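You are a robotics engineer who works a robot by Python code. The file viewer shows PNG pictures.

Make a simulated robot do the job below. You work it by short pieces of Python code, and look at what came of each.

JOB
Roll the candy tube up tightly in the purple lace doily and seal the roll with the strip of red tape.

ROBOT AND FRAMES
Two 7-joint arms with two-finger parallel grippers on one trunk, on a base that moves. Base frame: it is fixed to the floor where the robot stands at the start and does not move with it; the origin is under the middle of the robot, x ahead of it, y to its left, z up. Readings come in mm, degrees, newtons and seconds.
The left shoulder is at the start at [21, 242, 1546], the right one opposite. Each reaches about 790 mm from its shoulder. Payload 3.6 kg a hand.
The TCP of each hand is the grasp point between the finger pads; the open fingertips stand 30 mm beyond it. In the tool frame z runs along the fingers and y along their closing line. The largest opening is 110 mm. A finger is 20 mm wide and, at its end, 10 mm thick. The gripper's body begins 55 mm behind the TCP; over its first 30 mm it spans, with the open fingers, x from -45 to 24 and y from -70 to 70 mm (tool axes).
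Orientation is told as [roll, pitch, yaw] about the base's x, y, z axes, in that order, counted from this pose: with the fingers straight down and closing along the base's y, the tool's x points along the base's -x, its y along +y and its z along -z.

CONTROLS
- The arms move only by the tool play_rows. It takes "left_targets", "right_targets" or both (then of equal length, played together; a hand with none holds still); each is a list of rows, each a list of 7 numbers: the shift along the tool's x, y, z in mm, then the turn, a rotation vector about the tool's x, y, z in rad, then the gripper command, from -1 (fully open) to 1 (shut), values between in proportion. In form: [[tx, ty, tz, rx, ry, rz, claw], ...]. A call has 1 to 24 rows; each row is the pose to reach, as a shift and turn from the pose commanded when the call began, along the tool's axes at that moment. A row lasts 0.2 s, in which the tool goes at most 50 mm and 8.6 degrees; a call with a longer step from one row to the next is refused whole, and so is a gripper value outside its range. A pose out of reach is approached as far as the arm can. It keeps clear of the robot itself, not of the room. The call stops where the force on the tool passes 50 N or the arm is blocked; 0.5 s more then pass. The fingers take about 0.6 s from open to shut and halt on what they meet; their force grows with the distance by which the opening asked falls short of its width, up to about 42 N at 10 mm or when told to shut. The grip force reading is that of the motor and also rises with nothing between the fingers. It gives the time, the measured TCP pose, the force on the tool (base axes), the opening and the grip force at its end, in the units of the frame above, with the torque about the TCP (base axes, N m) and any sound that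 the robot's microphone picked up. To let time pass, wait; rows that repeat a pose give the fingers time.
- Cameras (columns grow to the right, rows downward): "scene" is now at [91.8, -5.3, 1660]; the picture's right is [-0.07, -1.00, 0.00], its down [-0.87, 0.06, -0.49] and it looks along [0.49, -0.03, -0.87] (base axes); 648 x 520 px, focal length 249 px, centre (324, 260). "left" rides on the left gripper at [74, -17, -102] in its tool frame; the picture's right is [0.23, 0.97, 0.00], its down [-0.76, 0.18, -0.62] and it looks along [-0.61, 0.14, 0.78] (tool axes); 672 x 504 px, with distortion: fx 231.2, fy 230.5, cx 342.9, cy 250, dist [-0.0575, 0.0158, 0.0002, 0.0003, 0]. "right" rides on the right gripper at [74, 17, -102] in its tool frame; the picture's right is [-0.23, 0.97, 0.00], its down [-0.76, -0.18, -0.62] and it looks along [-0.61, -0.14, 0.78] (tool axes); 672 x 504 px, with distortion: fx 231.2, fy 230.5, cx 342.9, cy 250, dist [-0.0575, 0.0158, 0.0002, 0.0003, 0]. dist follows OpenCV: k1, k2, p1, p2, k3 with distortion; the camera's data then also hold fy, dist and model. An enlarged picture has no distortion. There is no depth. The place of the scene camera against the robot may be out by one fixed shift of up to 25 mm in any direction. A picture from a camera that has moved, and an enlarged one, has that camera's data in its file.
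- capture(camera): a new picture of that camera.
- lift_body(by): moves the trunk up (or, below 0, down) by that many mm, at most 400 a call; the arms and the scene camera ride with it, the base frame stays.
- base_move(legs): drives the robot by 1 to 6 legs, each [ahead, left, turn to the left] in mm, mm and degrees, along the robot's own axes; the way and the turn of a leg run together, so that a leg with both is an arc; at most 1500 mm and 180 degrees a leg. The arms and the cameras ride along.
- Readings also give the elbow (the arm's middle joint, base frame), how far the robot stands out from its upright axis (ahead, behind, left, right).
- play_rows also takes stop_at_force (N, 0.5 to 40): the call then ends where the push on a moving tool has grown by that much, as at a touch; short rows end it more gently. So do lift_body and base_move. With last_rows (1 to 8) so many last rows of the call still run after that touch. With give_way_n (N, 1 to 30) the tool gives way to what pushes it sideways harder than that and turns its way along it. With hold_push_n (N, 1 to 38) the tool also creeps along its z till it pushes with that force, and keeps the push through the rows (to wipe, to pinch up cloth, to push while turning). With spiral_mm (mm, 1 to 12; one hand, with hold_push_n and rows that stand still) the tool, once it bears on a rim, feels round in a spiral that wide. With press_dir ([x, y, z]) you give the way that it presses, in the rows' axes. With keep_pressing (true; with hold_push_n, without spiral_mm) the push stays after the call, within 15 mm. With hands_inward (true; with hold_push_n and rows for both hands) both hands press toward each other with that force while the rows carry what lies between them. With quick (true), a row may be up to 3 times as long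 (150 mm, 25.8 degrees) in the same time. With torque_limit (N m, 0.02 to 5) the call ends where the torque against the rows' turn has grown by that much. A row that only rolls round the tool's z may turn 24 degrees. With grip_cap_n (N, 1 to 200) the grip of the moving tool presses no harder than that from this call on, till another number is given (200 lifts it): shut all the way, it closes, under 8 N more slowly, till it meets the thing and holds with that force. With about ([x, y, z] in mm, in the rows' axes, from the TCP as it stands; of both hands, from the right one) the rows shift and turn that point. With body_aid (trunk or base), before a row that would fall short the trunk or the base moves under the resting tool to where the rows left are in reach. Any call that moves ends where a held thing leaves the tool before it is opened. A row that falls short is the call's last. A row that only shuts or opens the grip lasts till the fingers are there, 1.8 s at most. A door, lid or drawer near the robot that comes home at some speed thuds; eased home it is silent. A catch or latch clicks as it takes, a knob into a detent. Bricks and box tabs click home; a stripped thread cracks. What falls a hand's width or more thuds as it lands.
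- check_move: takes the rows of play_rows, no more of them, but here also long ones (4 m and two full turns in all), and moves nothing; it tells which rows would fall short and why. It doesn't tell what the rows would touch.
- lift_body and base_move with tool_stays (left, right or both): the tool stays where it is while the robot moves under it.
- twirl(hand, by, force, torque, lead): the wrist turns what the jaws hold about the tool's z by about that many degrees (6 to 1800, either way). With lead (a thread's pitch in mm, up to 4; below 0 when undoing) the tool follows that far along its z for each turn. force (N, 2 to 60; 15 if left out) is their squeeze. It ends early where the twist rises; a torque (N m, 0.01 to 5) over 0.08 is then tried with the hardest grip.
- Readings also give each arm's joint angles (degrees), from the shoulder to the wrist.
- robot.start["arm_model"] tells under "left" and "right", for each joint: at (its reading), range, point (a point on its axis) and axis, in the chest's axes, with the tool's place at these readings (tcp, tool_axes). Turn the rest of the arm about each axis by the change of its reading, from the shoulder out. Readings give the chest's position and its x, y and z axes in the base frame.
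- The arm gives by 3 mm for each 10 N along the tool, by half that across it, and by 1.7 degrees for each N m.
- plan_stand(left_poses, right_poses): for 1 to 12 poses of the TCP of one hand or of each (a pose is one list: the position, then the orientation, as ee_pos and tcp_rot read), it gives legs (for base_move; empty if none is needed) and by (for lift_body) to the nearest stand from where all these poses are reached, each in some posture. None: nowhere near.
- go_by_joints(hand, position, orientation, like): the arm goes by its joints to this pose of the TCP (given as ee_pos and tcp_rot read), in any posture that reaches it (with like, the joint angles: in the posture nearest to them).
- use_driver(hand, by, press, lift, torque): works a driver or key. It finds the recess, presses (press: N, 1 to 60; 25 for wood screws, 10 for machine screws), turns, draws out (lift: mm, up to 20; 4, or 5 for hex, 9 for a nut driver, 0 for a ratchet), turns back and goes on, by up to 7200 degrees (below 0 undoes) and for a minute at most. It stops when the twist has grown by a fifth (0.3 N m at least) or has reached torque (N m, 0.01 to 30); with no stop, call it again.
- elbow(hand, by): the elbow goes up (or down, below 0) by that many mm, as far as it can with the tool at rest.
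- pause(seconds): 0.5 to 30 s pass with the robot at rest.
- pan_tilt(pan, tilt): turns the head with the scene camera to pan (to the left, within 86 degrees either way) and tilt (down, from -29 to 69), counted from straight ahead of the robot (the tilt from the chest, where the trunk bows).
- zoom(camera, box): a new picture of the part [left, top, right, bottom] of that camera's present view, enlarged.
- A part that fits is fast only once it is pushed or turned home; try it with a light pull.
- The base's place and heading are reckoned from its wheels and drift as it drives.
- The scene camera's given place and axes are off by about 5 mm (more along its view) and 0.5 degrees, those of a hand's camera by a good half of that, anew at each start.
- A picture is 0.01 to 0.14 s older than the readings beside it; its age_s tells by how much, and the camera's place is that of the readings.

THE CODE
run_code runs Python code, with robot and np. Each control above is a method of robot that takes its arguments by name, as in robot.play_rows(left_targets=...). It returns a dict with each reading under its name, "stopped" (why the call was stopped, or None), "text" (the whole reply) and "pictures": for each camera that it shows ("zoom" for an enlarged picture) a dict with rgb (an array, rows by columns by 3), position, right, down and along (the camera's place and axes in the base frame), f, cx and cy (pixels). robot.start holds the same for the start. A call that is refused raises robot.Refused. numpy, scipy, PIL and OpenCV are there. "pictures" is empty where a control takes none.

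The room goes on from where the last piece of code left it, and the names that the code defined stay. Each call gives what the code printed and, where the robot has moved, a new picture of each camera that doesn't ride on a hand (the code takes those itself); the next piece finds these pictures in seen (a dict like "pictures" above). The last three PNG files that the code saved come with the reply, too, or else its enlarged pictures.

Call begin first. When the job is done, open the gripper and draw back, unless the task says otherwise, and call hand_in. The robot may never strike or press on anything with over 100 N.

Request:
begin()

```text
The code runs in /workdir/runs/start0.
time_s: 0.0
left_ee_pos: [345.5, 387.8, 1113.6]
left_tcp_rot: [-0.1, -0.1, 0.0]
left_force: [0.4, -0.8, -0.6]
left_wrist_torque: [-0.01, -0.03, 0.0]
left_grip_width: 110.2
left_grip_force: 0.2
left_joint angles: [3.9, 13.8, 14.4, 100.0, 64.1, -136.1, 39.3]
left_elbow: [66.5, 323.4, 1245.6]
right_ee_pos: [359.6, -310.2, 1068.6]
right_tcp_rot: [0.0, 0.1, 0.0]
right_force: [-0.3, 0.3, -0.4]
right_wrist_torque: [-0.02, -0.02, 0.01]
right_grip_width: 109.9
right_grip_force: 0.0
right_joint angles: [6.7, -5.2, 17.8, 95.0, 129.8, 123.8, 118.4]
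right_elbow: [82.2, -222.9, 1238.1]
trunk travel left (down, up): [-659.0, 104.0]
robot x, y, heading: [1.5, 3.9, -0.3]
stands out: [417.0, 278.0, 458.0, 380.0]
chest position: [1.4, -1.3, 1546.2]
chest axes: [[1.0, 0.0, -0.0028], [0.0, 1.0, -0.0001], [0.0028, 0.0001, 1.0]]
head pan, tilt: [-3.9, 60.3]
at 0 s; pictures: scene
```

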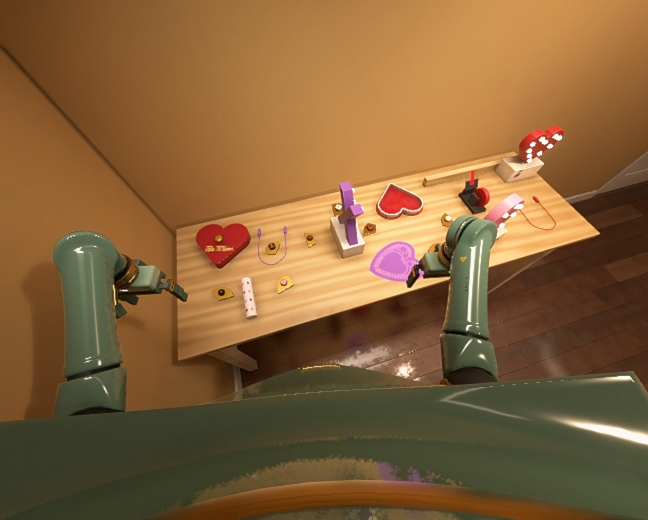

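```python
from PIL import Image
def save(p,name): Image.fromarray(p['rgb']).save(name)
r=robot.zoom(camera='scene',box=[170,170,390,346]); save(r['pictures']['zoom'],'a.png')
r=robot.zoom(camera='scene',box=[350,130,570,306]); save(r['pictures']['zoom'],'b.png')
print(r['text'])
print(robot.start['arm_model'])
print({k:v for k,v in robot.start['pictures']['scene'].items() if k!='rgb'})
```

```text
2.95 times; it has an f, cx and cy of its own
{'left': {'at': [3.94, 13.79, 14.41, 100.05, 64.1, -136.14, 39.33], 'range': [[-66.0, 170.0], [-23.0, 147.0], [-147.0, 147.0], [2.0, 144.0], [-164.0, 164.0], [-164.0, 164.0], [-172.0, 172.0]], 'point': [[19.6, 173.6, 0.3], [19.6, 241.6, 0.3], [25.9, 263.9, -90.4], [68.6, 323.1, -298.3], [161.6, 349.2, -298.5], [344.9, 387.7, -241.1], [345.0, 387.7, -296.1]], 'axis': [[0.0, -1.0, -0.0001], [0.9976, 0.0, 0.069], [-0.067, -0.2384, 0.9689], [0.2642, -0.9406, -0.2132], [-0.9357, -0.1963, -0.2931], [-0.5503, -0.6697, 0.4987], [-0.0028, 0.0002, 1.0]], 'slides': [False, False, False, False, False, False, False], 'tcp': [345.4, 387.6, -431.1], 'tool_axes': [[-1.0, 0.0, -0.0028], [0.0, 1.0, -0.0002], [0.0028, -0.0002, -1.0]]}, 'right': {'at': [6.67, -5.21, 17.8, 95.04, 129.83, 123.84, 118.44], 'range': [[-66.0, 170.0], [-23.0, 147.0], [-147.0, 147.0], [2.0, 144.0], [-164.0, 164.0], [-164.0, 164.0], [-172.0, 172.0]], 'point': [[19.6, -173.8, 0.2], [19.6, -241.8, 0.2], [30.4, -233.3, -92.3], [83.4, -222.3, -305.9], [175.4, -249.1, -318.8], [358.5, -310.1, -285.5], [358.7, -310.1, -340.5]], 'axis': [[0.0, -1.0, -0.0001], [-0.9932, 0.0, -0.1164], [0.1159, 0.0908, -0.9891], [-0.2935, -0.9482, -0.1215], [0.9351, -0.3112, 0.1698], [0.7627, 0.4127, -0.498], [0.0027, 0.0003, -1.0]], 'slides': [False, False, False, False, False, False, False], 'tcp':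 [359.0, -310.0, -475.5], 'tool_axes': [[-1.0, -0.0002, -0.0027], [-0.0002, 1.0, 0.0003], [0.0027, 0.0003, -1.0]]}}
{'position': array([  91.8,   -5.3, 1660. ]), 'right': array([-6.750e-02, -9.977e-01,  1.000e-04]), 'down': array([-0.867 ,  0.0586, -0.4948]), 'along': array([ 0.4937, -0.0335, -0.869 ]), 'f': 249.1, 'cx': 324.0, 'cy': 260.0, 'age_s': 0.044}
at 0 s; pictures: a.png, b.png
```

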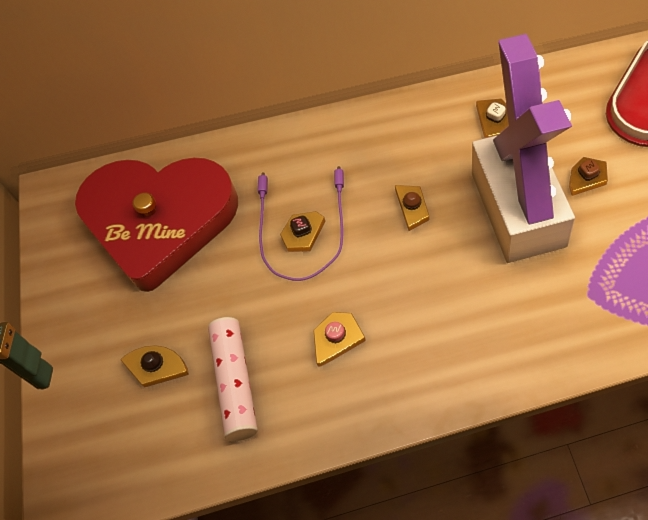

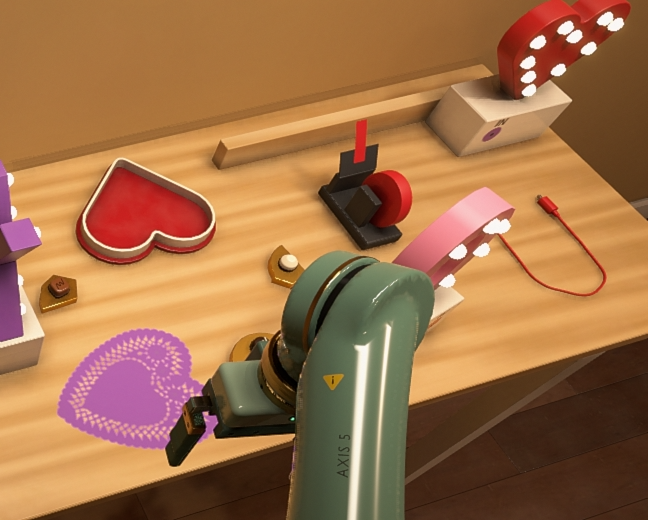

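```python
pl=robot.capture(camera='left')['pictures']['left']; save(pl,'a.png')
r=robot.capture(camera='right'); pr=r['pictures']['right']; save(pr,'b.png')
print(r['text'])
print({k:v for k,v in pr.items() if k!='rgb'})
r=robot.zoom(camera='scene',box=[440,155,520,219]); save(r['pictures']['zoom'],'c.png')
print(r.keys())
```

```text
taken
{'position': array([ 286.1, -292. , 1172.6]), 'right': array([ 0.2276,  0.9738, -0.0015]), 'down': array([ 0.7625, -0.1774,  0.6222]), 'along': array([ 0.6056, -0.1427, -0.7828]), 'f': 231.2, 'cx': 342.9, 'cy': 250.0, 'fy': 230.5, 'dist': array([-0.0575,  0.0158,  0.0002,  0.0003,  0.    ]), 'model': 'radial', 'age_s': 0.052}
dict_keys(['stopped', 'text', '8.10 times; it has an f, cx and cy of its own', 'pictures'])
at 0 s; pictures: a.png, b.png, c.png
```

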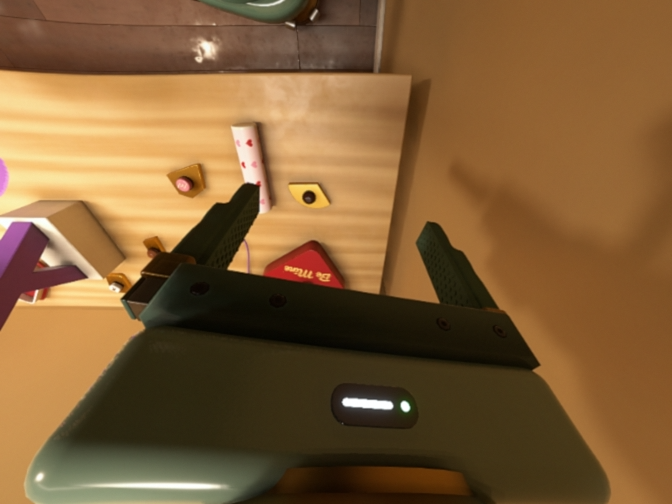

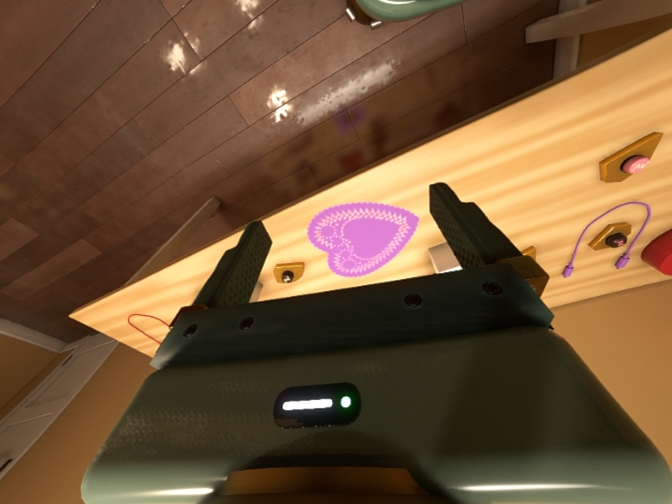

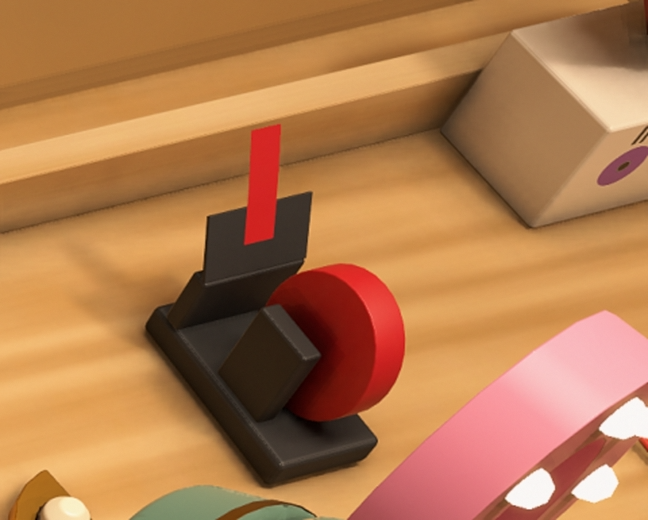

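```python
import cv2
from scipy.spatial.transform import Rotation as Rot
def ray(p,u,v):
    if 'dist' in p and p.get('dist') is not None:
        K=np.array([[p['f'],0,p['cx']],[0,p.get('fy',p['f']),p['cy']],[0,0,1.]])
        x,y=cv2.undistortPointsIter(np.array([[[u,v]]],float),K,np.array(p['dist'],float),None,None,(3,50,1e-9))[0,0]
    else:
        x=(u-p['cx'])/p['f']; y=(v-p['cy'])/p.get('fy',p['f'])
    d=np.array(p['right'])*x+np.array(p['down'])*y+np.array(p['along'])
    return np.array(p['position'],float),d/np.linalg.norm(d)
def onz(p,u,v,z):
    o,d=ray(p,u,v); return o+d*(z-o[2])/d[2]
def tri(*obs):
    A=np.zeros((3,3));b=np.zeros(3);rs=[]
    for p,u,v in obs:
        o,d=ray(p,u,v);M=np.eye(3)-np.outer(d,d);A+=M;b+=M@o;rs.append((o,M))
    X=np.linalg.solve(A,b)
    return X.round(1),[round(float(np.linalg.norm(M@(X-o))),1) for o,M in rs]
def proj(p,X):
    X=np.atleast_2d(np.array(X,float))-p['position']
    z=X@p['along'];x=X@p['right']/z;y=X@p['down']/z
    if 'dist' in p and p.get('dist') is not None:
        k1,k2,p1,p2,k3=p['dist'];r2=x*x+y*y;s=1+k1*r2+k2*r2*r2+k3*r2**3
        x,y=x*s+2*p1*x*y+p2*(r2+2*x*x),y*s+p1*(r2+2*y*y)+2*p2*x*y
    return np.stack([p['cx']+p['f']*x,p['cy']+p.get('fy',p['f'])*y],1)
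za=robot.zoom(camera='scene',box=[170,170,390,346])['pictures']['zoom']
zb=robot.zoom(camera='scene',box=[350,130,570,306])['pictures']['zoom']
print('doily tip',tri((zb,58,412),(pr,418,217)))
print('pink choc',tri((za,335,330),(pr,637,164),(pl,184,184)))
print('dark choc',tri((za,151,360),(pl,309,197)))
print('white choc',tri((zb,289,262),(pr,287,277)))
print('tube near end',tri((za,240,432),(pl,245,125)))
print('corner',tri((robot.start['pictures']['scene'],179,360),(pl,411,75)))
print('corner R',tri((robot.start['pictures']['scene'],600,234),(pr,69,316)))
```

```text
doily tip (array([ 518.7, -209.4,  815.2]), [0.7, 0.7])
pink choc (array([491.6, 122.7, 821.4]), [7.4, 3.7, 4.7])
dark choc (array([475. , 351.3, 801.2]), [4.9, 4.9])
white choc (array([ 768.6, -605.7,  705.5]), [54.7, 54.7])
tube near end (array([373.3, 231.5, 799.9]), [3.4, 3.4])
corner (array([250., 480., 751.]), [1.0, 1.0])
corner R (array([  653.8, -1253.1,   769.2]), [6.4, 6.4])
at 0 s; pictures: 007_zoom.png, 008_zoom.png
```

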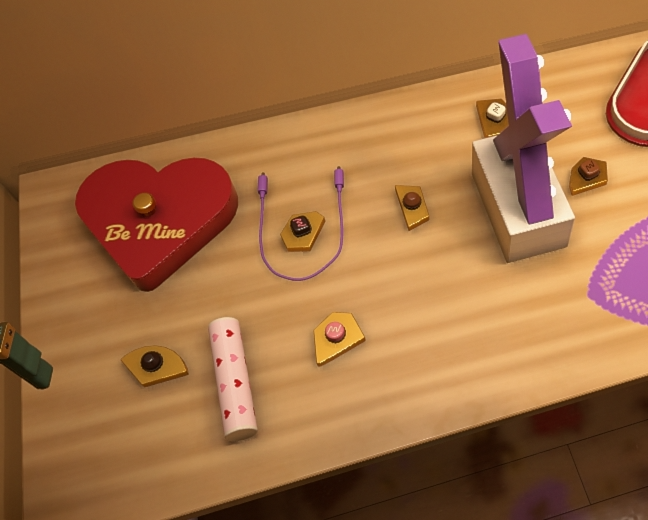

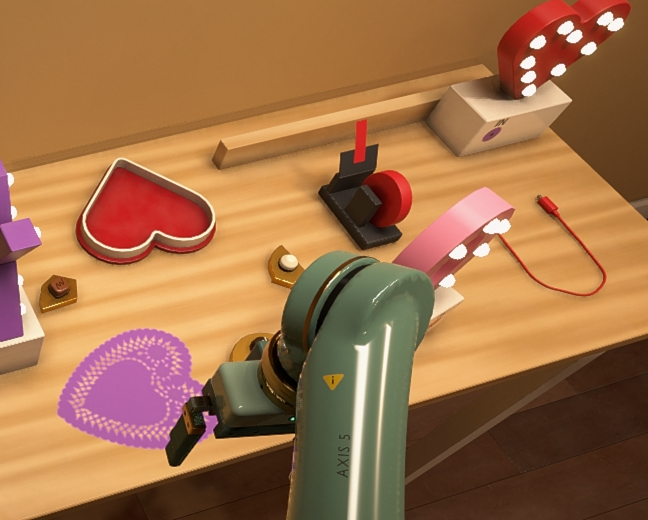

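```python
R0=np.diag([-1.,1,-1])
S={k:v for k,v in robot.start.items()}
def upd(r):
    for k,v in r.items():
        if k not in('pictures','text'): S[k]=v
    return r
def rpy2R(o): return Rot.from_euler('xyz',o,degrees=True).as_matrix()@R0
def R2rpy(R): return Rot.from_matrix(R@R0.T).as_euler('xyz',degrees=True)
def pose(h): return np.array(S[h+'_ee_pos'],float),rpy2R(S[h+'_tcp_rot'])
print([k for k in S])
sc=robot.start['pictures']['scene']
Z=790
for n,(p,u,v) in dict(cornerFL=(sc,179,360),cornerFR=(sc,600,234),cornerBL=(sc,176,228),tip=(zb,58,412),lobeFar=(zb,150,329),near=(zb,150,448),notch=(zb,190,372),whitechoc=(zb,289,268),gold2=(zb,250,345),brown=(zb,60,295),dispA=(zb,320,195),dispB=(zb,362,249),dispC=(zb,402,236),boxA=(za,508,262),boxB=(za,568,247),tubeN=(za,240,440),tubeF=(za,225,322),heartbox=(zb,150,255),pinkbase=(zb,432,325)).items():
    print(n,onz(p,u,v,Z).round(0))
```

```text
['stopped', 'text', 'time_s', 'left_ee_pos', 'left_tcp_rot', 'left_force', 'left_wrist_torque', 'left_grip_width', 'left_grip_force', 'left_joint angles', 'left_elbow', 'right_ee_pos', 'right_tcp_rot', 'right_force', 'right_wrist_torque', 'right_grip_width', 'right_grip_force', 'right_joint angles', 'right_elbow', 'trunk travel left (down, up)', 'robot x, y, heading', 'stands out', 'chest position', 'chest axes', 'head pan, tilt', 'pictures', 'arm_model']
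cornerFL [242. 460. 790.]
cornerFR [  634. -1224.   790.]
cornerBL [789. 591. 790.]
tip [ 531. -215.  790.]
lobeFar [ 654. -367.  790.]
near [ 470. -326.  790.]
notch [ 580. -406.  790.]
whitechoc [ 748. -599.  790.]
gold2 [ 618. -502.  790.]
brown [ 722. -249.  790.]
dispA [ 890. -695.  790.]
dispB [ 777. -722.  790.]
dispC [ 798. -793.  790.]
boxA [ 587. -114.  790.]
boxB [ 605. -199.  790.]
tubeN [363. 234. 790.]
tubeF [522. 265. 790.]
heartbox [ 787. -397.  790.]
pinkbase [ 633. -771.  790.]
at 0 s; pictures: none, as the robot has not moved
```

```python
G={'left':-1.0,'right':-1.0}
CMD={}
def cmdpose(h):
    return CMD[h] if h in CMD else pose(h)
def rows_for(h,way,step=40,astep=7.5,start=None):
    """way: list of (pos,R,grip); returns rows and the poses"""
    p0,Ra=start if start is not None else cmdpose(h)
    rows=[];pp,RR=p0,Ra
    for (p,R,g) in way:
        p=np.array(p,float)
        rv=Rot.from_matrix(RR.T@R).as_rotvec()
        n=max(1,int(np.ceil(np.linalg.norm(p-pp)/step)),int(np.ceil(np.degrees(np.linalg.norm(rv))/astep)))
        for i in range(1,n+1):
            pi=pp+(p-pp)*i/n;Ri=RR@Rot.from_rotvec(rv*i/n).as_matrix()
            rows.append((pi,Ri,g))
        pp,RR=p,R
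    return rows
def rel(start,rows):
    p0,Ra=start
    return [[float(x) for x in list(Ra.T@(p-p0))+list(Rot.from_matrix(Ra.T@R).as_rotvec())+[g]] for p,R,g in rows]
def brief(h=None):
    for k in ([h] if h else ['left','right']):
        print(k,'pos',np.round(S[k+'_ee_pos'],1),'rot',np.round(S[k+'_tcp_rot'],1),'F',S[k+'_force'],'w',S[k+'_grip_width'],'gf',S[k+'_grip_force'])
def play(h,rows,**kw):
    r=None
    while rows:
        ch,rows=rows[:24],rows[24:]
        r=upd(robot.play_rows(**{h+'_targets':rel(cmdpose(h),ch)},**kw))
        G[h]=ch[-1][2]
        if r['stopped'] or any(k in kw for k in('hold_push_n','give_way_n')):
            CMD.pop(h,None)
            if r['stopped']: print('STOP',r['stopped']);break
        else:
            CMD[h]=(ch[-1][0],ch[-1][1])
            e=np.linalg.norm(CMD[h][0]-pose(h)[0])
            if e>4: print('off by',round(e,1)); 
            if e>10: print(r['text'][:600]); CMD.pop(h,None); break
    return r
def move(h,p=None,R=None,g=None,step=40,astep=7.5,d=None,**kw):
    p0,Ra=cmdpose(h)
    if p is None: p=p0+(0 if d is None else np.array(d,float))
    if R is None: R=Ra
    if np.shape(R)==(3,): R=rpy2R(R)
    if g is None: g=G[h]
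    r=play(h,rows_for(h,[(p,R,g)],step,astep),**kw); brief(h); return r
def check(h,p,R):
    if np.shape(R)==(3,): R=rpy2R(R)
    r=robot.check_move(**{h+'_targets':rel(cmdpose(h),[(np.array(p,float),R,G[h])])}); print(r['text']); return r
def cap(c,name=None):
    p=robot.capture(camera=c)['pictures'][c]
    if name: save(p,name)
    return p
def zoom(c,box,name=None):
    p=robot.zoom(camera=c,box=[float(x) for x in box])['pictures']['zoom']
    if name: save(p,name)
    return p
def gw(w): return 1-2*w/110.
print(robot.plan_stand(left_poses=[[440,250,810,0,0,13]])['text'])
check('left',[440,250,960],[0,0,13])
check('right',[560,-340,960],[0,0,13])
```

```text
legs: []
by: -300.0
every row is in reach
right hand would fall short: row 1 (row 1: the arm is stretched; short by 73.0 mm and 4.0 degrees; the last pose is in reach with the trunk moved by -250.0 mm; with body_aid the robot looks for a place from which the rows are in reach)
at 0 s; pictures: scene
```

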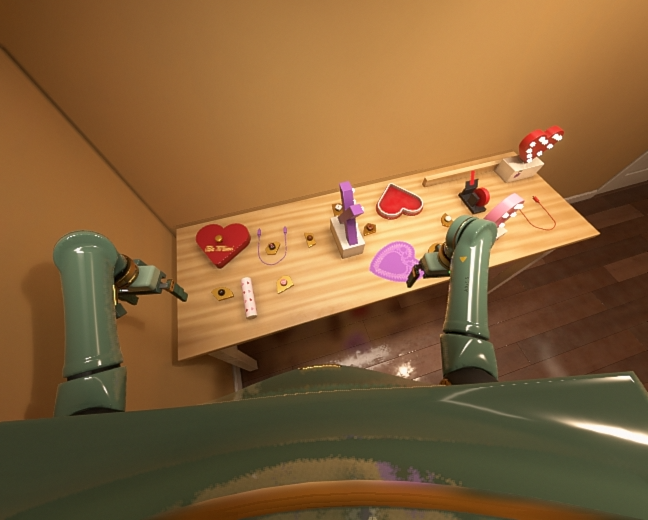

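```python
move('left',[400,260,1080],[0,0,0])
r=upd(robot.lift_body(by=-200,tool_stays='both')); print(r['text']); CMD.clear()
```

```text
left pos [ 399.3  259.5 1078.4] rot [-0.1  0.   0. ] F [-0.4, -0.2, -0.6] w 110.2 gf 0.0
time_s: 3.2
left_ee_pos: [400.5, 259.7, 1079.3]
left_tcp_rot: [-0.2, -0.1, 0.0]
left_force: [0.4, -0.3, 0.3]
left_wrist_torque: [0.02, 0.01, 0.03]
left_grip_width: 110.2
left_grip_force: 0.1
left_joint angles: [15.5, -6.2, 8.8, 101.7, 56.9, -154.7, 55.0]
left_elbow: [126.0, 209.0, 1173.1]
left hand out of reach, approached as far as the arm can: row 1
right_ee_pos: [360.2, -310.1, 1069.5]
right_tcp_rot: [0.0, 0.1, 0.0]
right_force: [0.3, -0.4, 0.5]
right_wrist_torque: [0.0, -0.02, 0.0]
right_grip_width: 109.9
right_grip_force: 0.0
right_joint angles: [7.3, 6.4, 7.5, 108.2, 119.8, 155.2, 108.1]
right_elbow: [89.3, -281.1, 1159.0]
trunk travel left (down, up): [-578.0, 185.0]
robot x, y, heading: [1.5, 3.9, -0.3]
stands out: [459.0, 278.0, 329.0, 380.0]
chest position: [4.3, -0.2, 1464.9]
chest axes: [[0.9999, 0.0, -0.0101], [0.0, 1.0, 0.0001], [0.0101, -0.0001, 0.9999]]
head pan, tilt: [-3.9, 60.3]
at 3 s; pictures: scene
```

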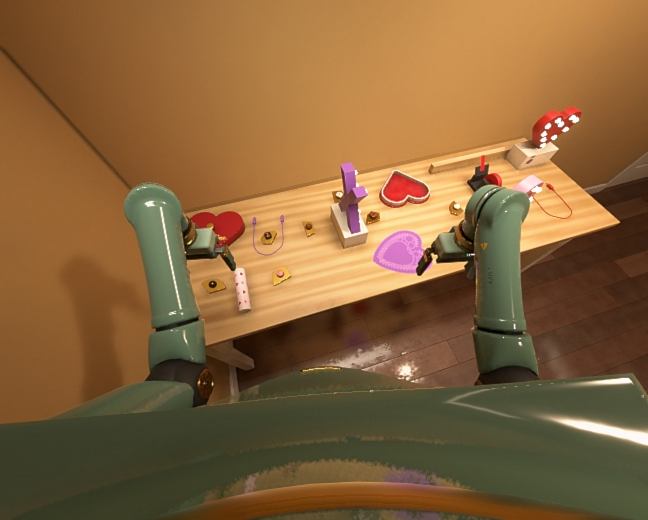

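```python
r=upd(robot.lift_body(by=-110)); CMD.clear(); brief(); print(S['chest position'],S['chest axes'],S['stands out'])
move('left',[440,250,950],[0,0,13])
pl1=cap('left','a.png')
move('right',[480,-330,960],[0,0,13])
pr1=cap('right','b.png')
print(S['left_joint angles'],S['right_joint angles'])
```

```text
left pos [399.4 260.  969.8] rot [-0.1  0.   0. ] F [1.9, -0.1, 0.4] w 110.2 gf 0.1
right pos [ 359.5 -309.2  959.3] rot [0.  0.1 0. ] F [-0.8, 0.4, 0.3] w 109.9 gf 0.1
[13.8, -0.2, 1355.0] [[0.9992, 0.0, -0.0388], [0.0, 1.0, -0.0003], [0.0388, 0.0003, 0.9992]] [459.0, 278.0, 330.0, 380.0]
left pos [440.7 251.7 950.9] rot [ 0.2  0.2 12.7] F [0.7, -0.7, 0.5] w 110.2 gf 0.0
right pos [ 481.9 -330.7  959.2] rot [ 0.3  0.1 12.7] F [-1.1, -0.8, 0.3] w 109.9 gf 0.0
[21.0, -4.5, 6.2, 92.1, 49.2, -142.7, 62.2] [30.1, 4.7, 10.9, 79.0, 127.4, 137.1, 103.4]
at 7 s; pictures: scene, a.png, b.png
```

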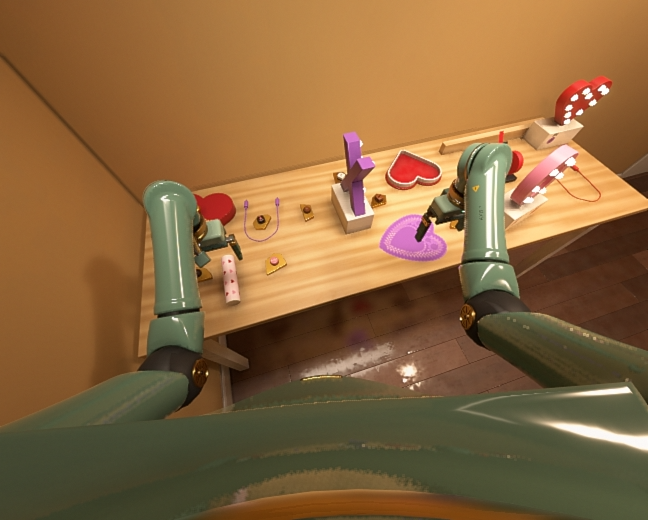

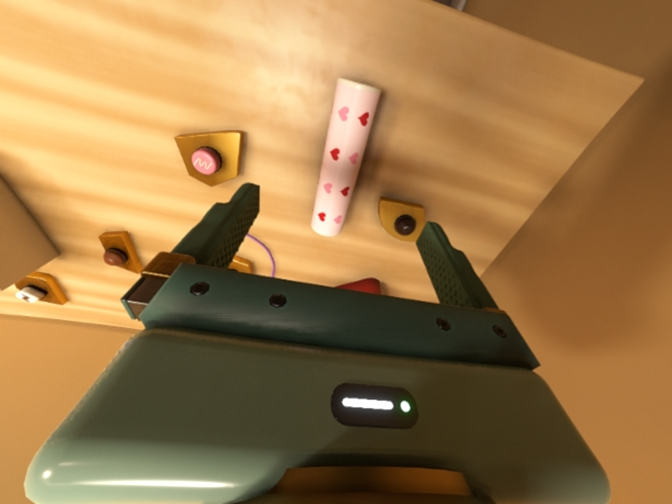

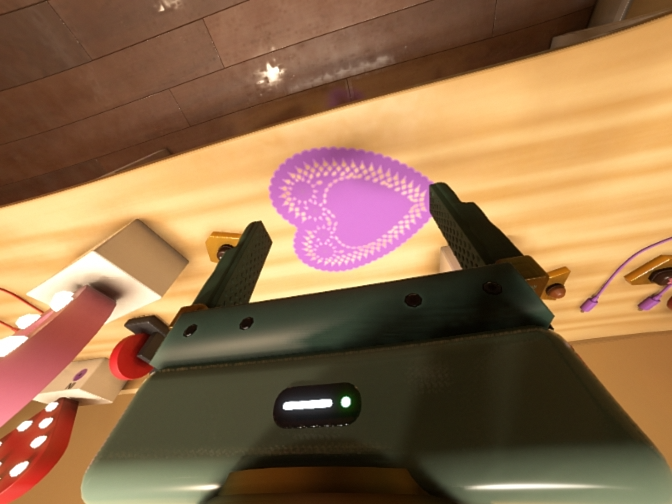

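```python
print('corner',tri((pl,411,75),(pl1,645,80)))
print('pink',tri((pl,184,184),(pl1,205,160),(pr,637,164)))
print('pink plate corner',tri((pl,167,174),(pl1,175,138),(pr,661,132)))
print('dark',tri((pl,309,197),(pl1,405,224)))
zl=zoom('left',[270,60,430,250],'a.png')
zr=zoom('right',[255,130,455,280],'b.png')
sc=seen['scene']
zs=zoom('scene',[360,180,480,276],'c.png')
```

```text
corner (array([253.9, 468.4, 799.5]), [0.9, 0.9])
pink (array([493.4, 127. , 822.4]), [0.7, 0.9, 0.2])
pink plate corner (array([460. , 115.2, 845.1]), [8.3, 10.9, 18.7])
dark (array([472.8, 352.4, 815.5]), [0.5, 0.5])
at 7 s; pictures: a.png, b.png, c.png
```

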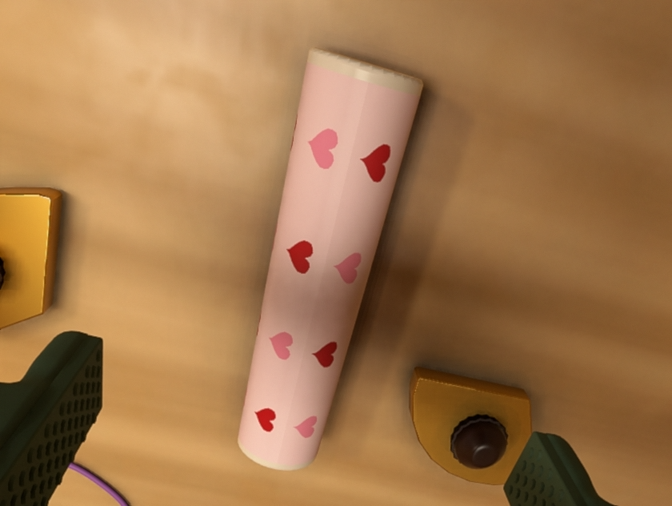

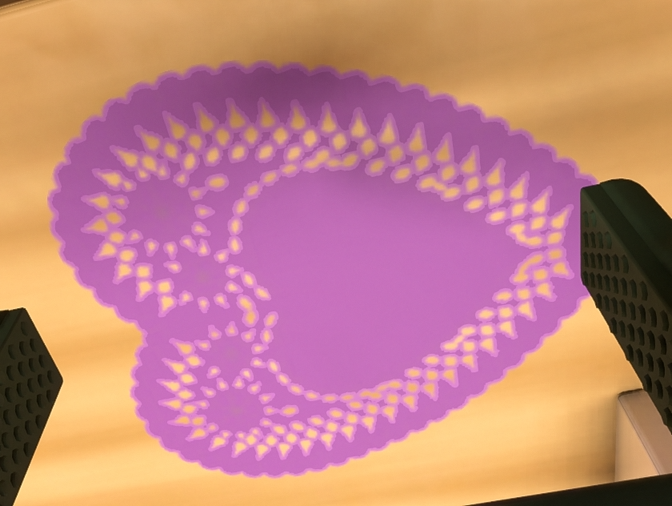

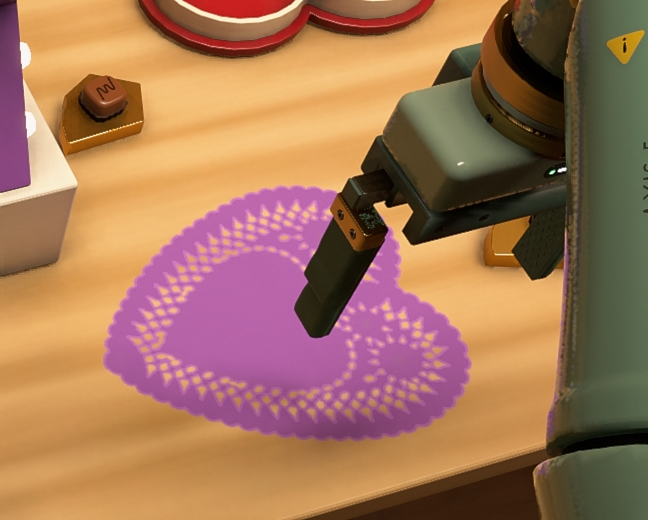

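```python
TH=np.radians(13.0)
U=np.array([np.cos(TH),np.sin(TH),0]);W=np.array([-np.sin(TH),np.cos(TH),0]);ZZ=np.array([0,0,1.])
def T(u,w,z): return U*u+W*w+ZZ*z
def iT(p): p=np.array(p,float); return np.array([p@U,p@W,p[2]])
def top(p,u0,u1,w0,w1,z,s=2.0,name=None,grid=20):
    # up = +u, left = +w
    H=int((u1-u0)*s);Wd=int((w1-w0)*s)
    uu=u1-(np.arange(H)+.5)/s;ww=w1-(np.arange(Wd)+.5)/s
    X=uu[:,None,None]*U+ww[None,:,None]*W+ZZ*z
    q=proj(p,X.reshape(-1,3)).reshape(H,Wd,2).astype(np.float32)
    im=cv2.remap(np.ascontiguousarray(p['rgb']),q[...,0],q[...,1],cv2.INTER_CUBIC)
    if grid:
        ov=im.copy()
        for u in range(int(np.ceil(u0/grid))*grid,int(u1),grid):
            y=int((u1-u)*s);cv2.line(ov,(0,y),(Wd,y),(0,0,0),1)
        for w in range(int(np.ceil(w0/grid))*grid,int(w1),grid):
            x=int((w1-w)*s);cv2.line(ov,(x,0),(x,H),(0,0,0),1)
        im=cv2.addWeighted(im,.75,ov,.25,0)
        k=grid if grid*s>=38 else 2*grid
        for u in range(int(np.ceil(u0/k))*k,int(u1),k):
            cv2.putText(im,str(u),(2,int((u1-u)*s)+4),0,.38,(0,0,255),1,cv2.LINE_AA)
        for w in range(int(np.ceil(w0/k))*k,int(w1),k):
            cv2.putText(im,str(w),(int((w1-w)*s)-16,11),0,.36,(0,0,255),1,cv2.LINE_AA)
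    if name: Image.fromarray(im).save(name)
    return im
top(pr1,320,660,-660,-240,800,2,'a.png')
top(sc,320,960,-1000,-140,800,1.1,'b.png')
top(pl1,320,660,-20,340,817,2,'c.png');
```

```text
at 7 s; pictures: a.png, b.png, c.png
```

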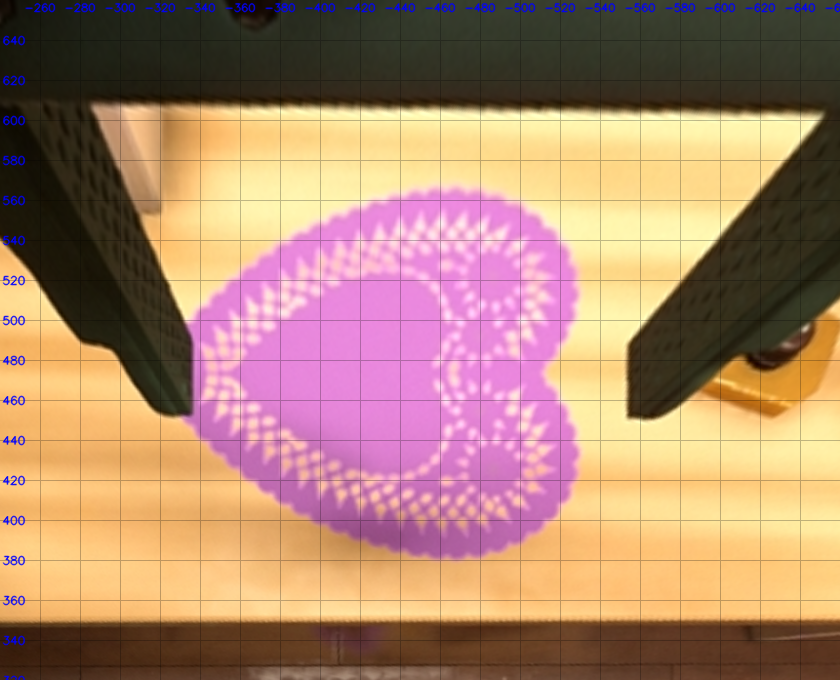

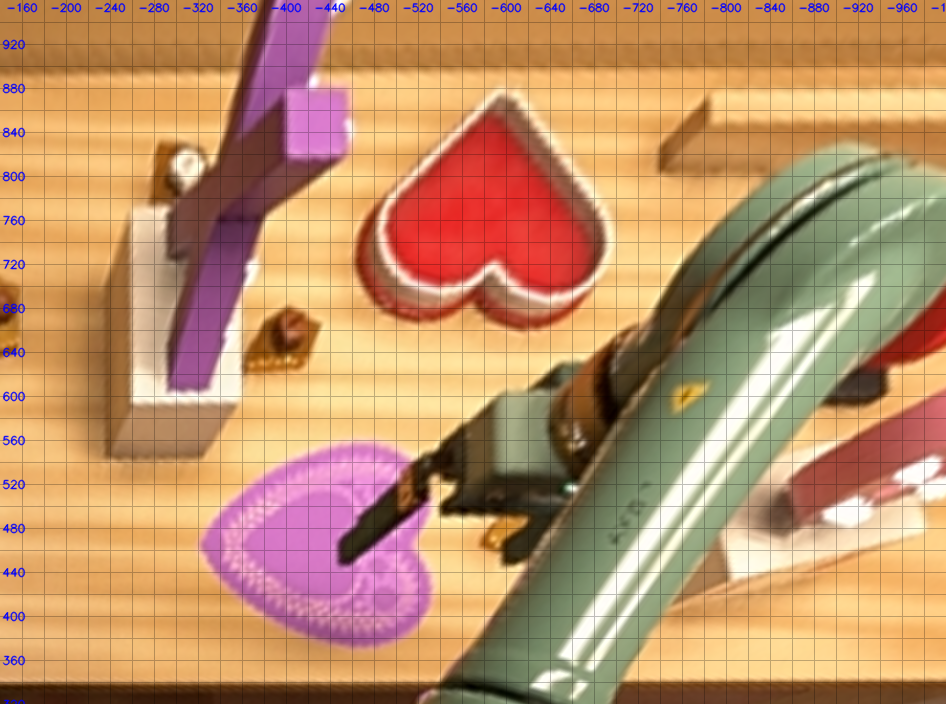

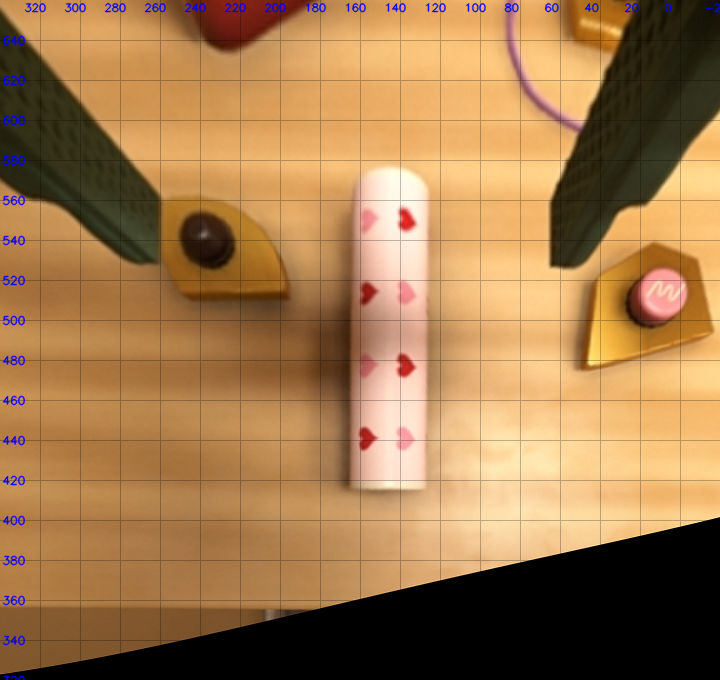

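```python
r=upd(robot.lift_body(by=-60)); CMD.clear(); brief(); print(S['chest position'],S['stands out'])
move('left',T(488,145,880),[0,0,13],g=gw(60))
p=cap('left','a.png')
top(p,380,620,40,250,819,3,'b.png');
print(iT(S['left_ee_pos']))
```

```text
left pos [440.7 249.4 890.3] rot [ 0.   0.  13.1] F [-0.5, 0.2, -0.1] w 110.2 gf 0.0
right pos [ 478.9 -329.6  901.3] rot [ 0.2 -0.2 13.1] F [-0.2, 0.1, -0.4] w 109.9 gf 0.1
[24.7, 1.2, 1294.4] [530.0, 278.0, 320.0, 401.0]
left pos [442.6 251.  879.6] rot [ 0.2  0.1 13.2] F [0.8, 1.0, -0.3] w 60.1 gf 0.1
[487.71890531 145.00354961 879.6       ]
at 9 s; pictures: scene, a.png, b.png
```

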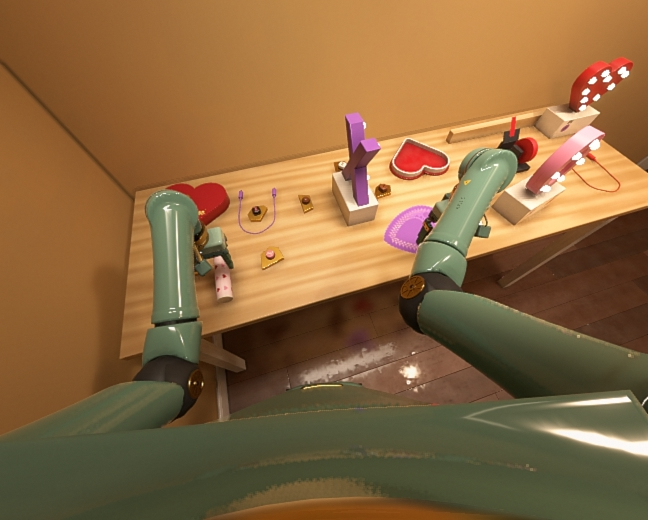

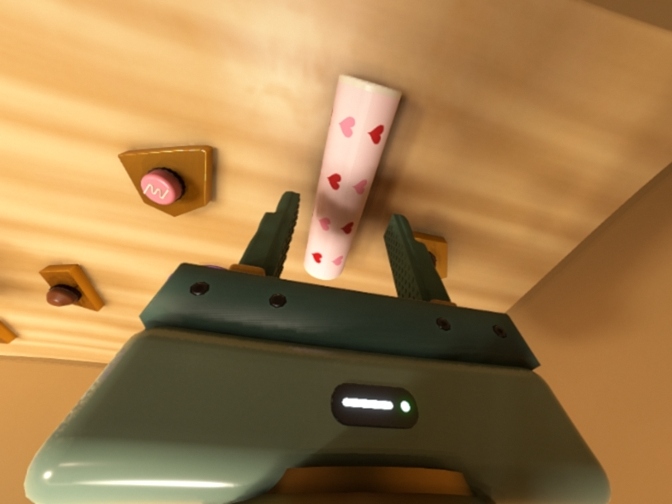

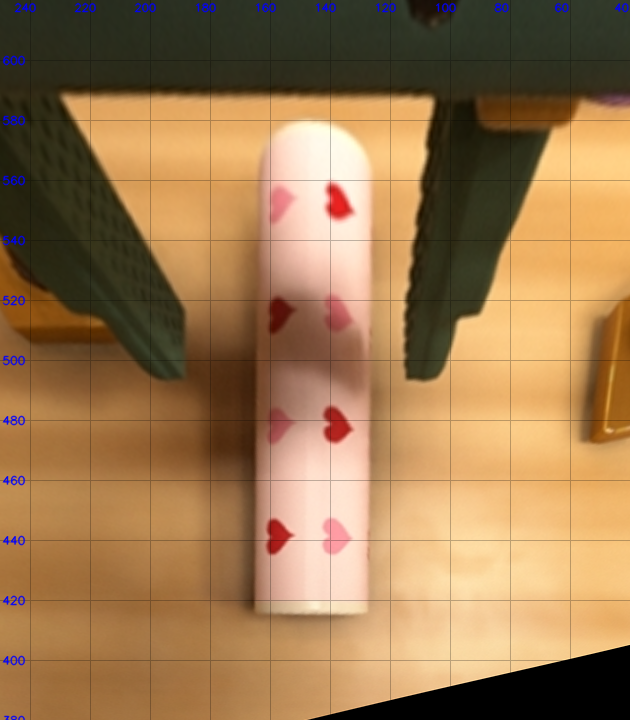

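```python
move('left',T(490,145,845))
r=move('left',T(490,145,822),step=2,stop_at_force=3)
print(r['text'][:400])
```

```text
left pos [443.4 253.  843. ] rot [ 0.3  0.2 13. ] F [-0.9, -0.7, 0.5] w 60.1 gf 0.0
STOP stopped in row 9 (left hand): the force on the tool changed by as much as was asked; the commanded pose now lies on the row's line, as far along as the tool got
left pos [444.5 252.4 829.9] rot [ 0.2  0.1 13. ] F [0.0, 0.4, 2.0] w 60.1 gf 0.1
time_s: 12.3
left_ee_pos: [444.5, 252.4, 829.9]
left_tcp_rot: [0.2, 0.1, 13.0]
left_force: [0.0, 0.4, 2.0]
left_wrist_torque: [-0.05, -0.01, 0.02]
left_grip_width: 60.1
left_grip_force: 0.1
left_joint angles: [19.3, 1.9, -0.4, 84.2, 45.0, -123.9, 56.5]
left_elbow: [154.4, 250.2, 999.4]
right_ee_pos: [480.6, -329.2, 900.1]
right_tcp_rot: [0.2, -0.1, 13.1]
right_force: [-0.1, -0.6, 0.4]
right_wrist_
at 12 s; pictures: scene
```

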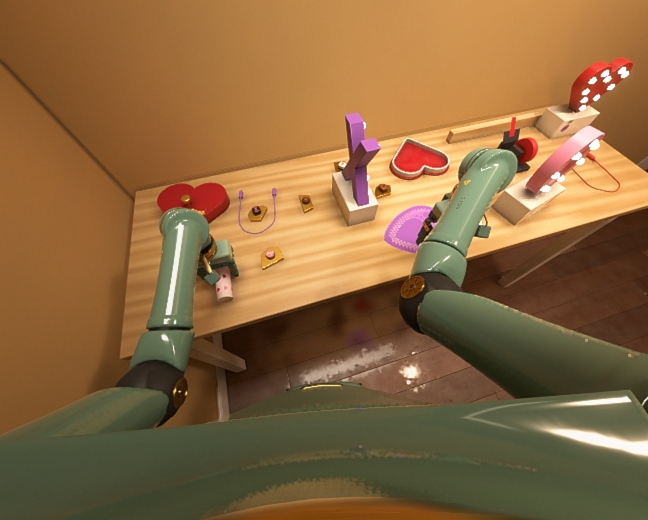

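```python
move('left',T(490,145,835),[0,0,13])
move('left',g=1,grip_cap_n=12)
move('left',T(490,145,900),step=25)
move('left',T(400,100,930),step=30)
cap('left','a.png');
print(S['left_force'])
```

```text
left pos [443.9 249.7 834.7] rot [ 0.2  0.1 13. ] F [0.2, -0.6, -0.9] w 60.1 gf 0.0
left pos [444.  250.  834.4] rot [ 0.  0. 13.] F [0.3, 0.9, 0.6] w 38.9 gf 10.6
left pos [445.6 251.2 901.1] rot [ 0.  -0.1 13. ] F [0.3, -0.1, -1.4] w 38.9 gf 10.3
left pos [369.5 188.2 930.9] rot [ 0.1 -0.1 13. ] F [0.4, 0.1, -1.5] w 38.9 gf 10.3
[0.4, 0.1, -1.5]
at 19 s; pictures: scene, a.png
```

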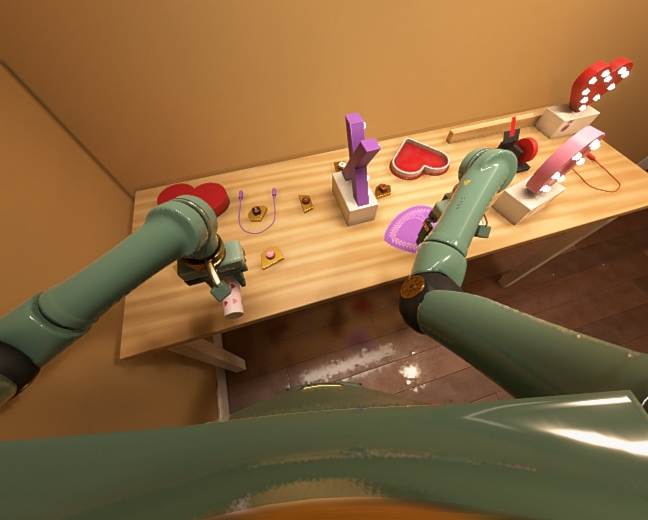

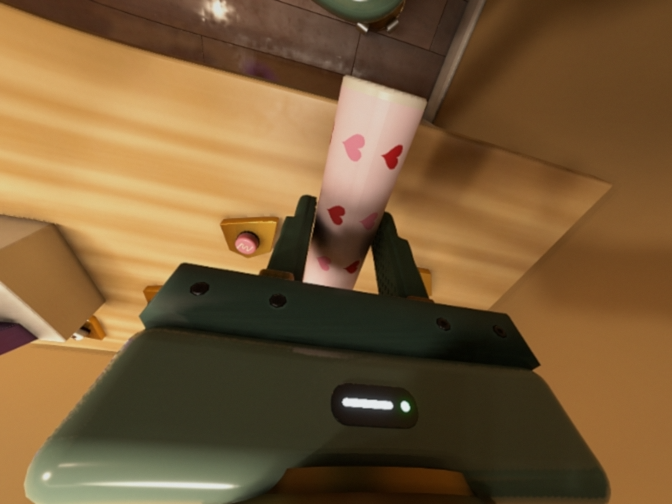

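```python
print(S['left_elbow'],iT(S['left_elbow']),S['stands out'])
move('right',[340,-170,930],[0,0,0])
print(S['right_elbow'],S['stands out'])
r=upd(robot.base_move(legs=[[0,-150,0],[0,0,13.3]])); CMD.clear(); print(r['stopped'],S['robot x, y, heading']); brief()
x,y,h=S['robot x, y, heading']; print(iT([x,y,0]))
```

```text
[193.5, 412.6, 1080.5] [ 281.35541256  358.49705971 1080.5       ] [531.0, 278.0, 490.0, 401.0]
right pos [ 338.8 -171.1  928.3] rot [-0.3 -0.1  0.1] F [-0.6, 0.4, -0.7] w 109.9 gf 0.2
[124.6, -329.9, 1005.4] [423.0, 278.0, 490.0, 402.0]
None [2.8, -154.1, 13.0]
left pos [316.8 110.9 932.6] rot [ 0.1 -0.1 25.9] F [0.2, -0.4, -0.4] w 38.9 gf 10.3
right pos [ 370.6 -246.3  929.7] rot [-0.1  0.  12.9] F [-0.4, -0.8, -0.2] w 109.9 gf 0.0
[ -31.93672129 -150.78028994    0.        ]
at 23 s; pictures: scene
```

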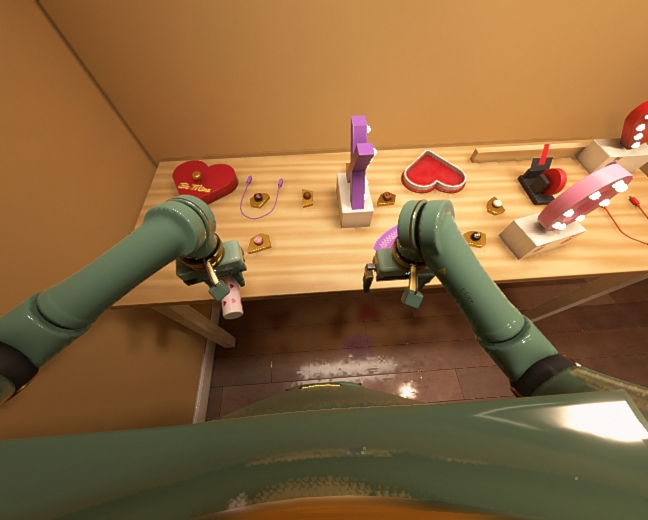

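```python
move('left',R=[0,0,13])
r=upd(robot.base_move(legs=[[25,-290,0]])); CMD.clear(); print(r['stopped'],S['robot x, y, heading']); brief()
x,y,h=S['robot x, y, heading']; print(iT([x,y,0]))
r=upd(robot.pan_tilt(pan=0,tilt=55))
sc=cap('scene')
top(sc,320,960,-1000,-140,800,1.1,'b.png');
```

```text
left pos [318.  111.7 932.1] rot [ 0.1 -0.2 12.9] F [-1.0, 0.3, -1.3] w 38.9 gf 10.8
None [90.8, -438.6, 12.4]
left pos [ 410.3 -174.6  932.2] rot [ 0.2  0.  12.8] F [0.6, 0.1, -1.1] w 38.9 gf 11.0
right pos [ 461.8 -532.4  928.6] rot [-0.2  0.  12.6] F [-0.2, 0.0, -0.3] w 109.9 gf 0.1
[ -10.19073055 -447.78426615    0.        ]
at 28 s; pictures: scene, b.png
```

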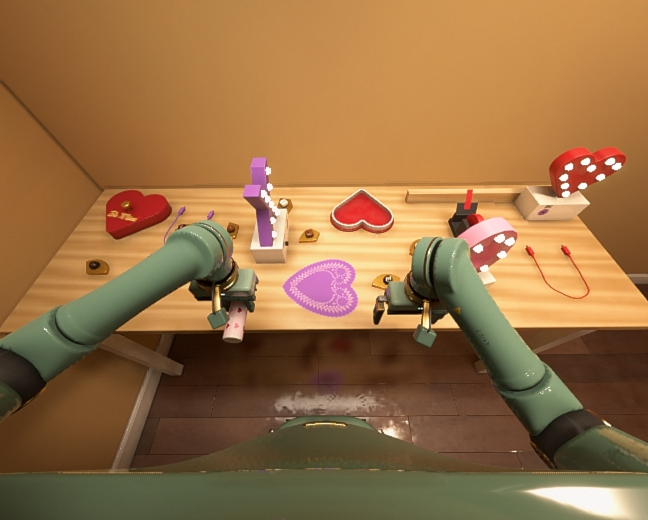

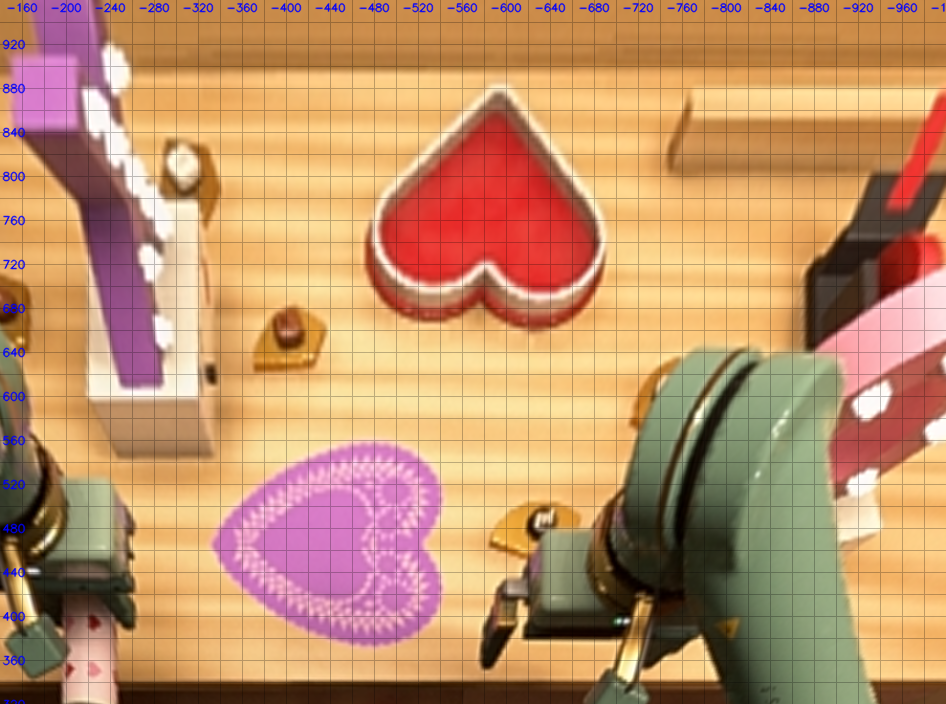

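```python
z1=zoom('scene',[215,145,365,275],'a.png')
z2=zoom('scene',[400,170,550,290],'b.png')
Image.fromarray(za['rgb'][20:280,440:640]).resize((600,780),Image.BICUBIC).save('c.png')
print(z1['rgb'].shape)
```

```text
(520, 648, 3)
at 28 s; pictures: a.png, b.png, c.png
```

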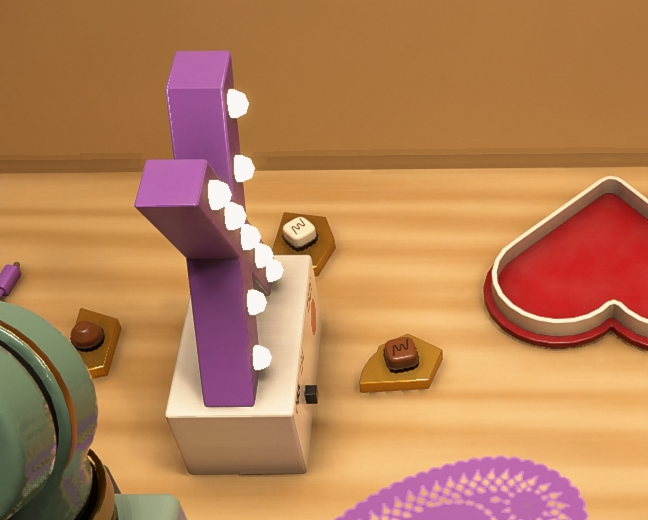

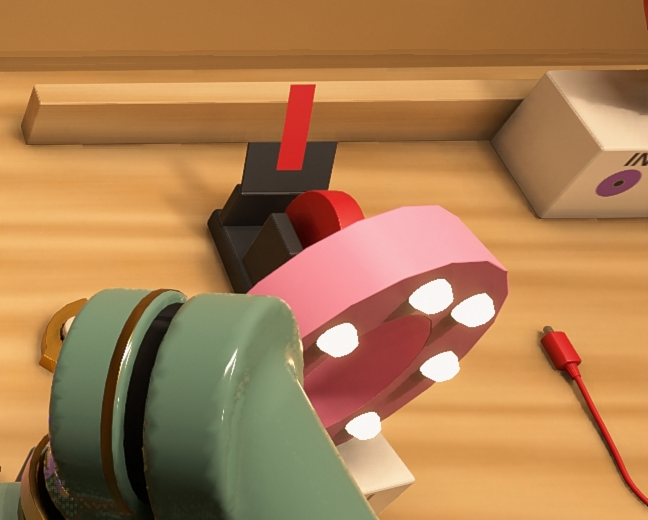

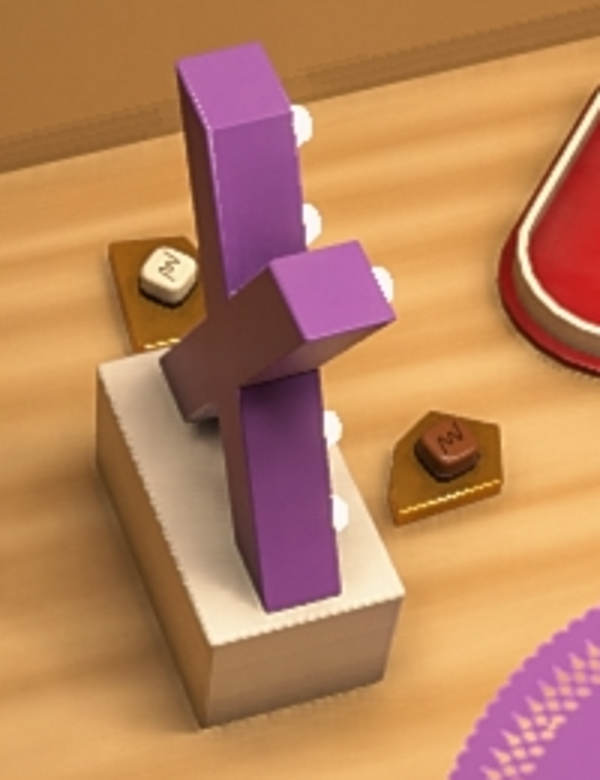

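```python
def zc(x,y): return (za,440+x/3,20+y/3)
for n,a,b in [('X near top R',(197,205),(395,318)),('X near top L',(135,206),(305,340)),('X top R',(206,159),(358,241)),('base top FR',(292,415),(403,597)),('base bot FR',(306,472),(383,679)),('base bot FL',(189,473),(202,727))]:
    X,e=tri((z1,*a),zc(*b)); print(n,iT(X).round(0),e)
def zt(x,y): return (sc0,440+x/8.1,155+y/8.1)
sc0=robot.start['pictures']['scene']
for n,a,b in [('tape topL',(291,85),(252,129)),('tape topR',(316,85),(281,125)),('tape botL',(277,170),(244,244)),('tape botR',(303,170),(274,239)),('blade TL',(247,143),(207,216)),('blade TR',(337,142),(312,192))]:
    X,e=tri((z2,*a),zt(*b)); print(n,iT(X).round(0),e)
```

```text
X near top R [ 558. -303. 1040.] [1.7, 1.7]
X near top L [ 559. -269. 1040.] [1.6, 1.6]
X top R [ 596. -303. 1042.] [2.0, 2.0]
base top FR [ 551. -332.  856.] [2.5, 2.5]
base bot FR [ 551. -333.  785.] [2.0, 2.0]
base bot FL [ 551. -243.  785.] [1.8, 1.8]
tape topL [ 744. -900.  905.] [1.5, 1.5]
tape topR [ 742. -916.  906.] [2.1, 2.1]
tape botL [ 708. -901.  855.] [1.8, 1.8]
tape botR [ 707. -919.  856.] [2.3, 2.3]
blade TL [ 720. -875.  872.] [1.5, 1.5]
blade TR [ 718. -939.  874.] [1.8, 1.8]
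at 28 s; pictures: none, as the robot has not moved
```

```python
move('left',T(370,-170,932))
move('right',T(470,-440,900),[0,0,13],g=gw(110))
p=cap('right','a.png')
top(p,340,600,-620,-280,800,2.5,'b.png');
print(S['right_joint angles'],iT(S['right_elbow']),S['chest position'])
```

```text
left pos [399.7 -81.3 934.2] rot [ 0.1  0.  12.8] F [-0.4, -0.2, -2.1] w 38.9 gf 10.2
right pos [ 558.2 -323.2  898.9] rot [ 0.1  0.2 13.1] F [-0.1, 0.0, -1.2] w 109.9 gf 0.1
[38.9, -16.1, -27.8, 62.3, 140.2, 125.0, 167.8] [ 223.40211495 -593.5676415  1069.3       ] [116.3, -432.9, 1296.3]
at 31 s; pictures: scene, a.png, b.png
```

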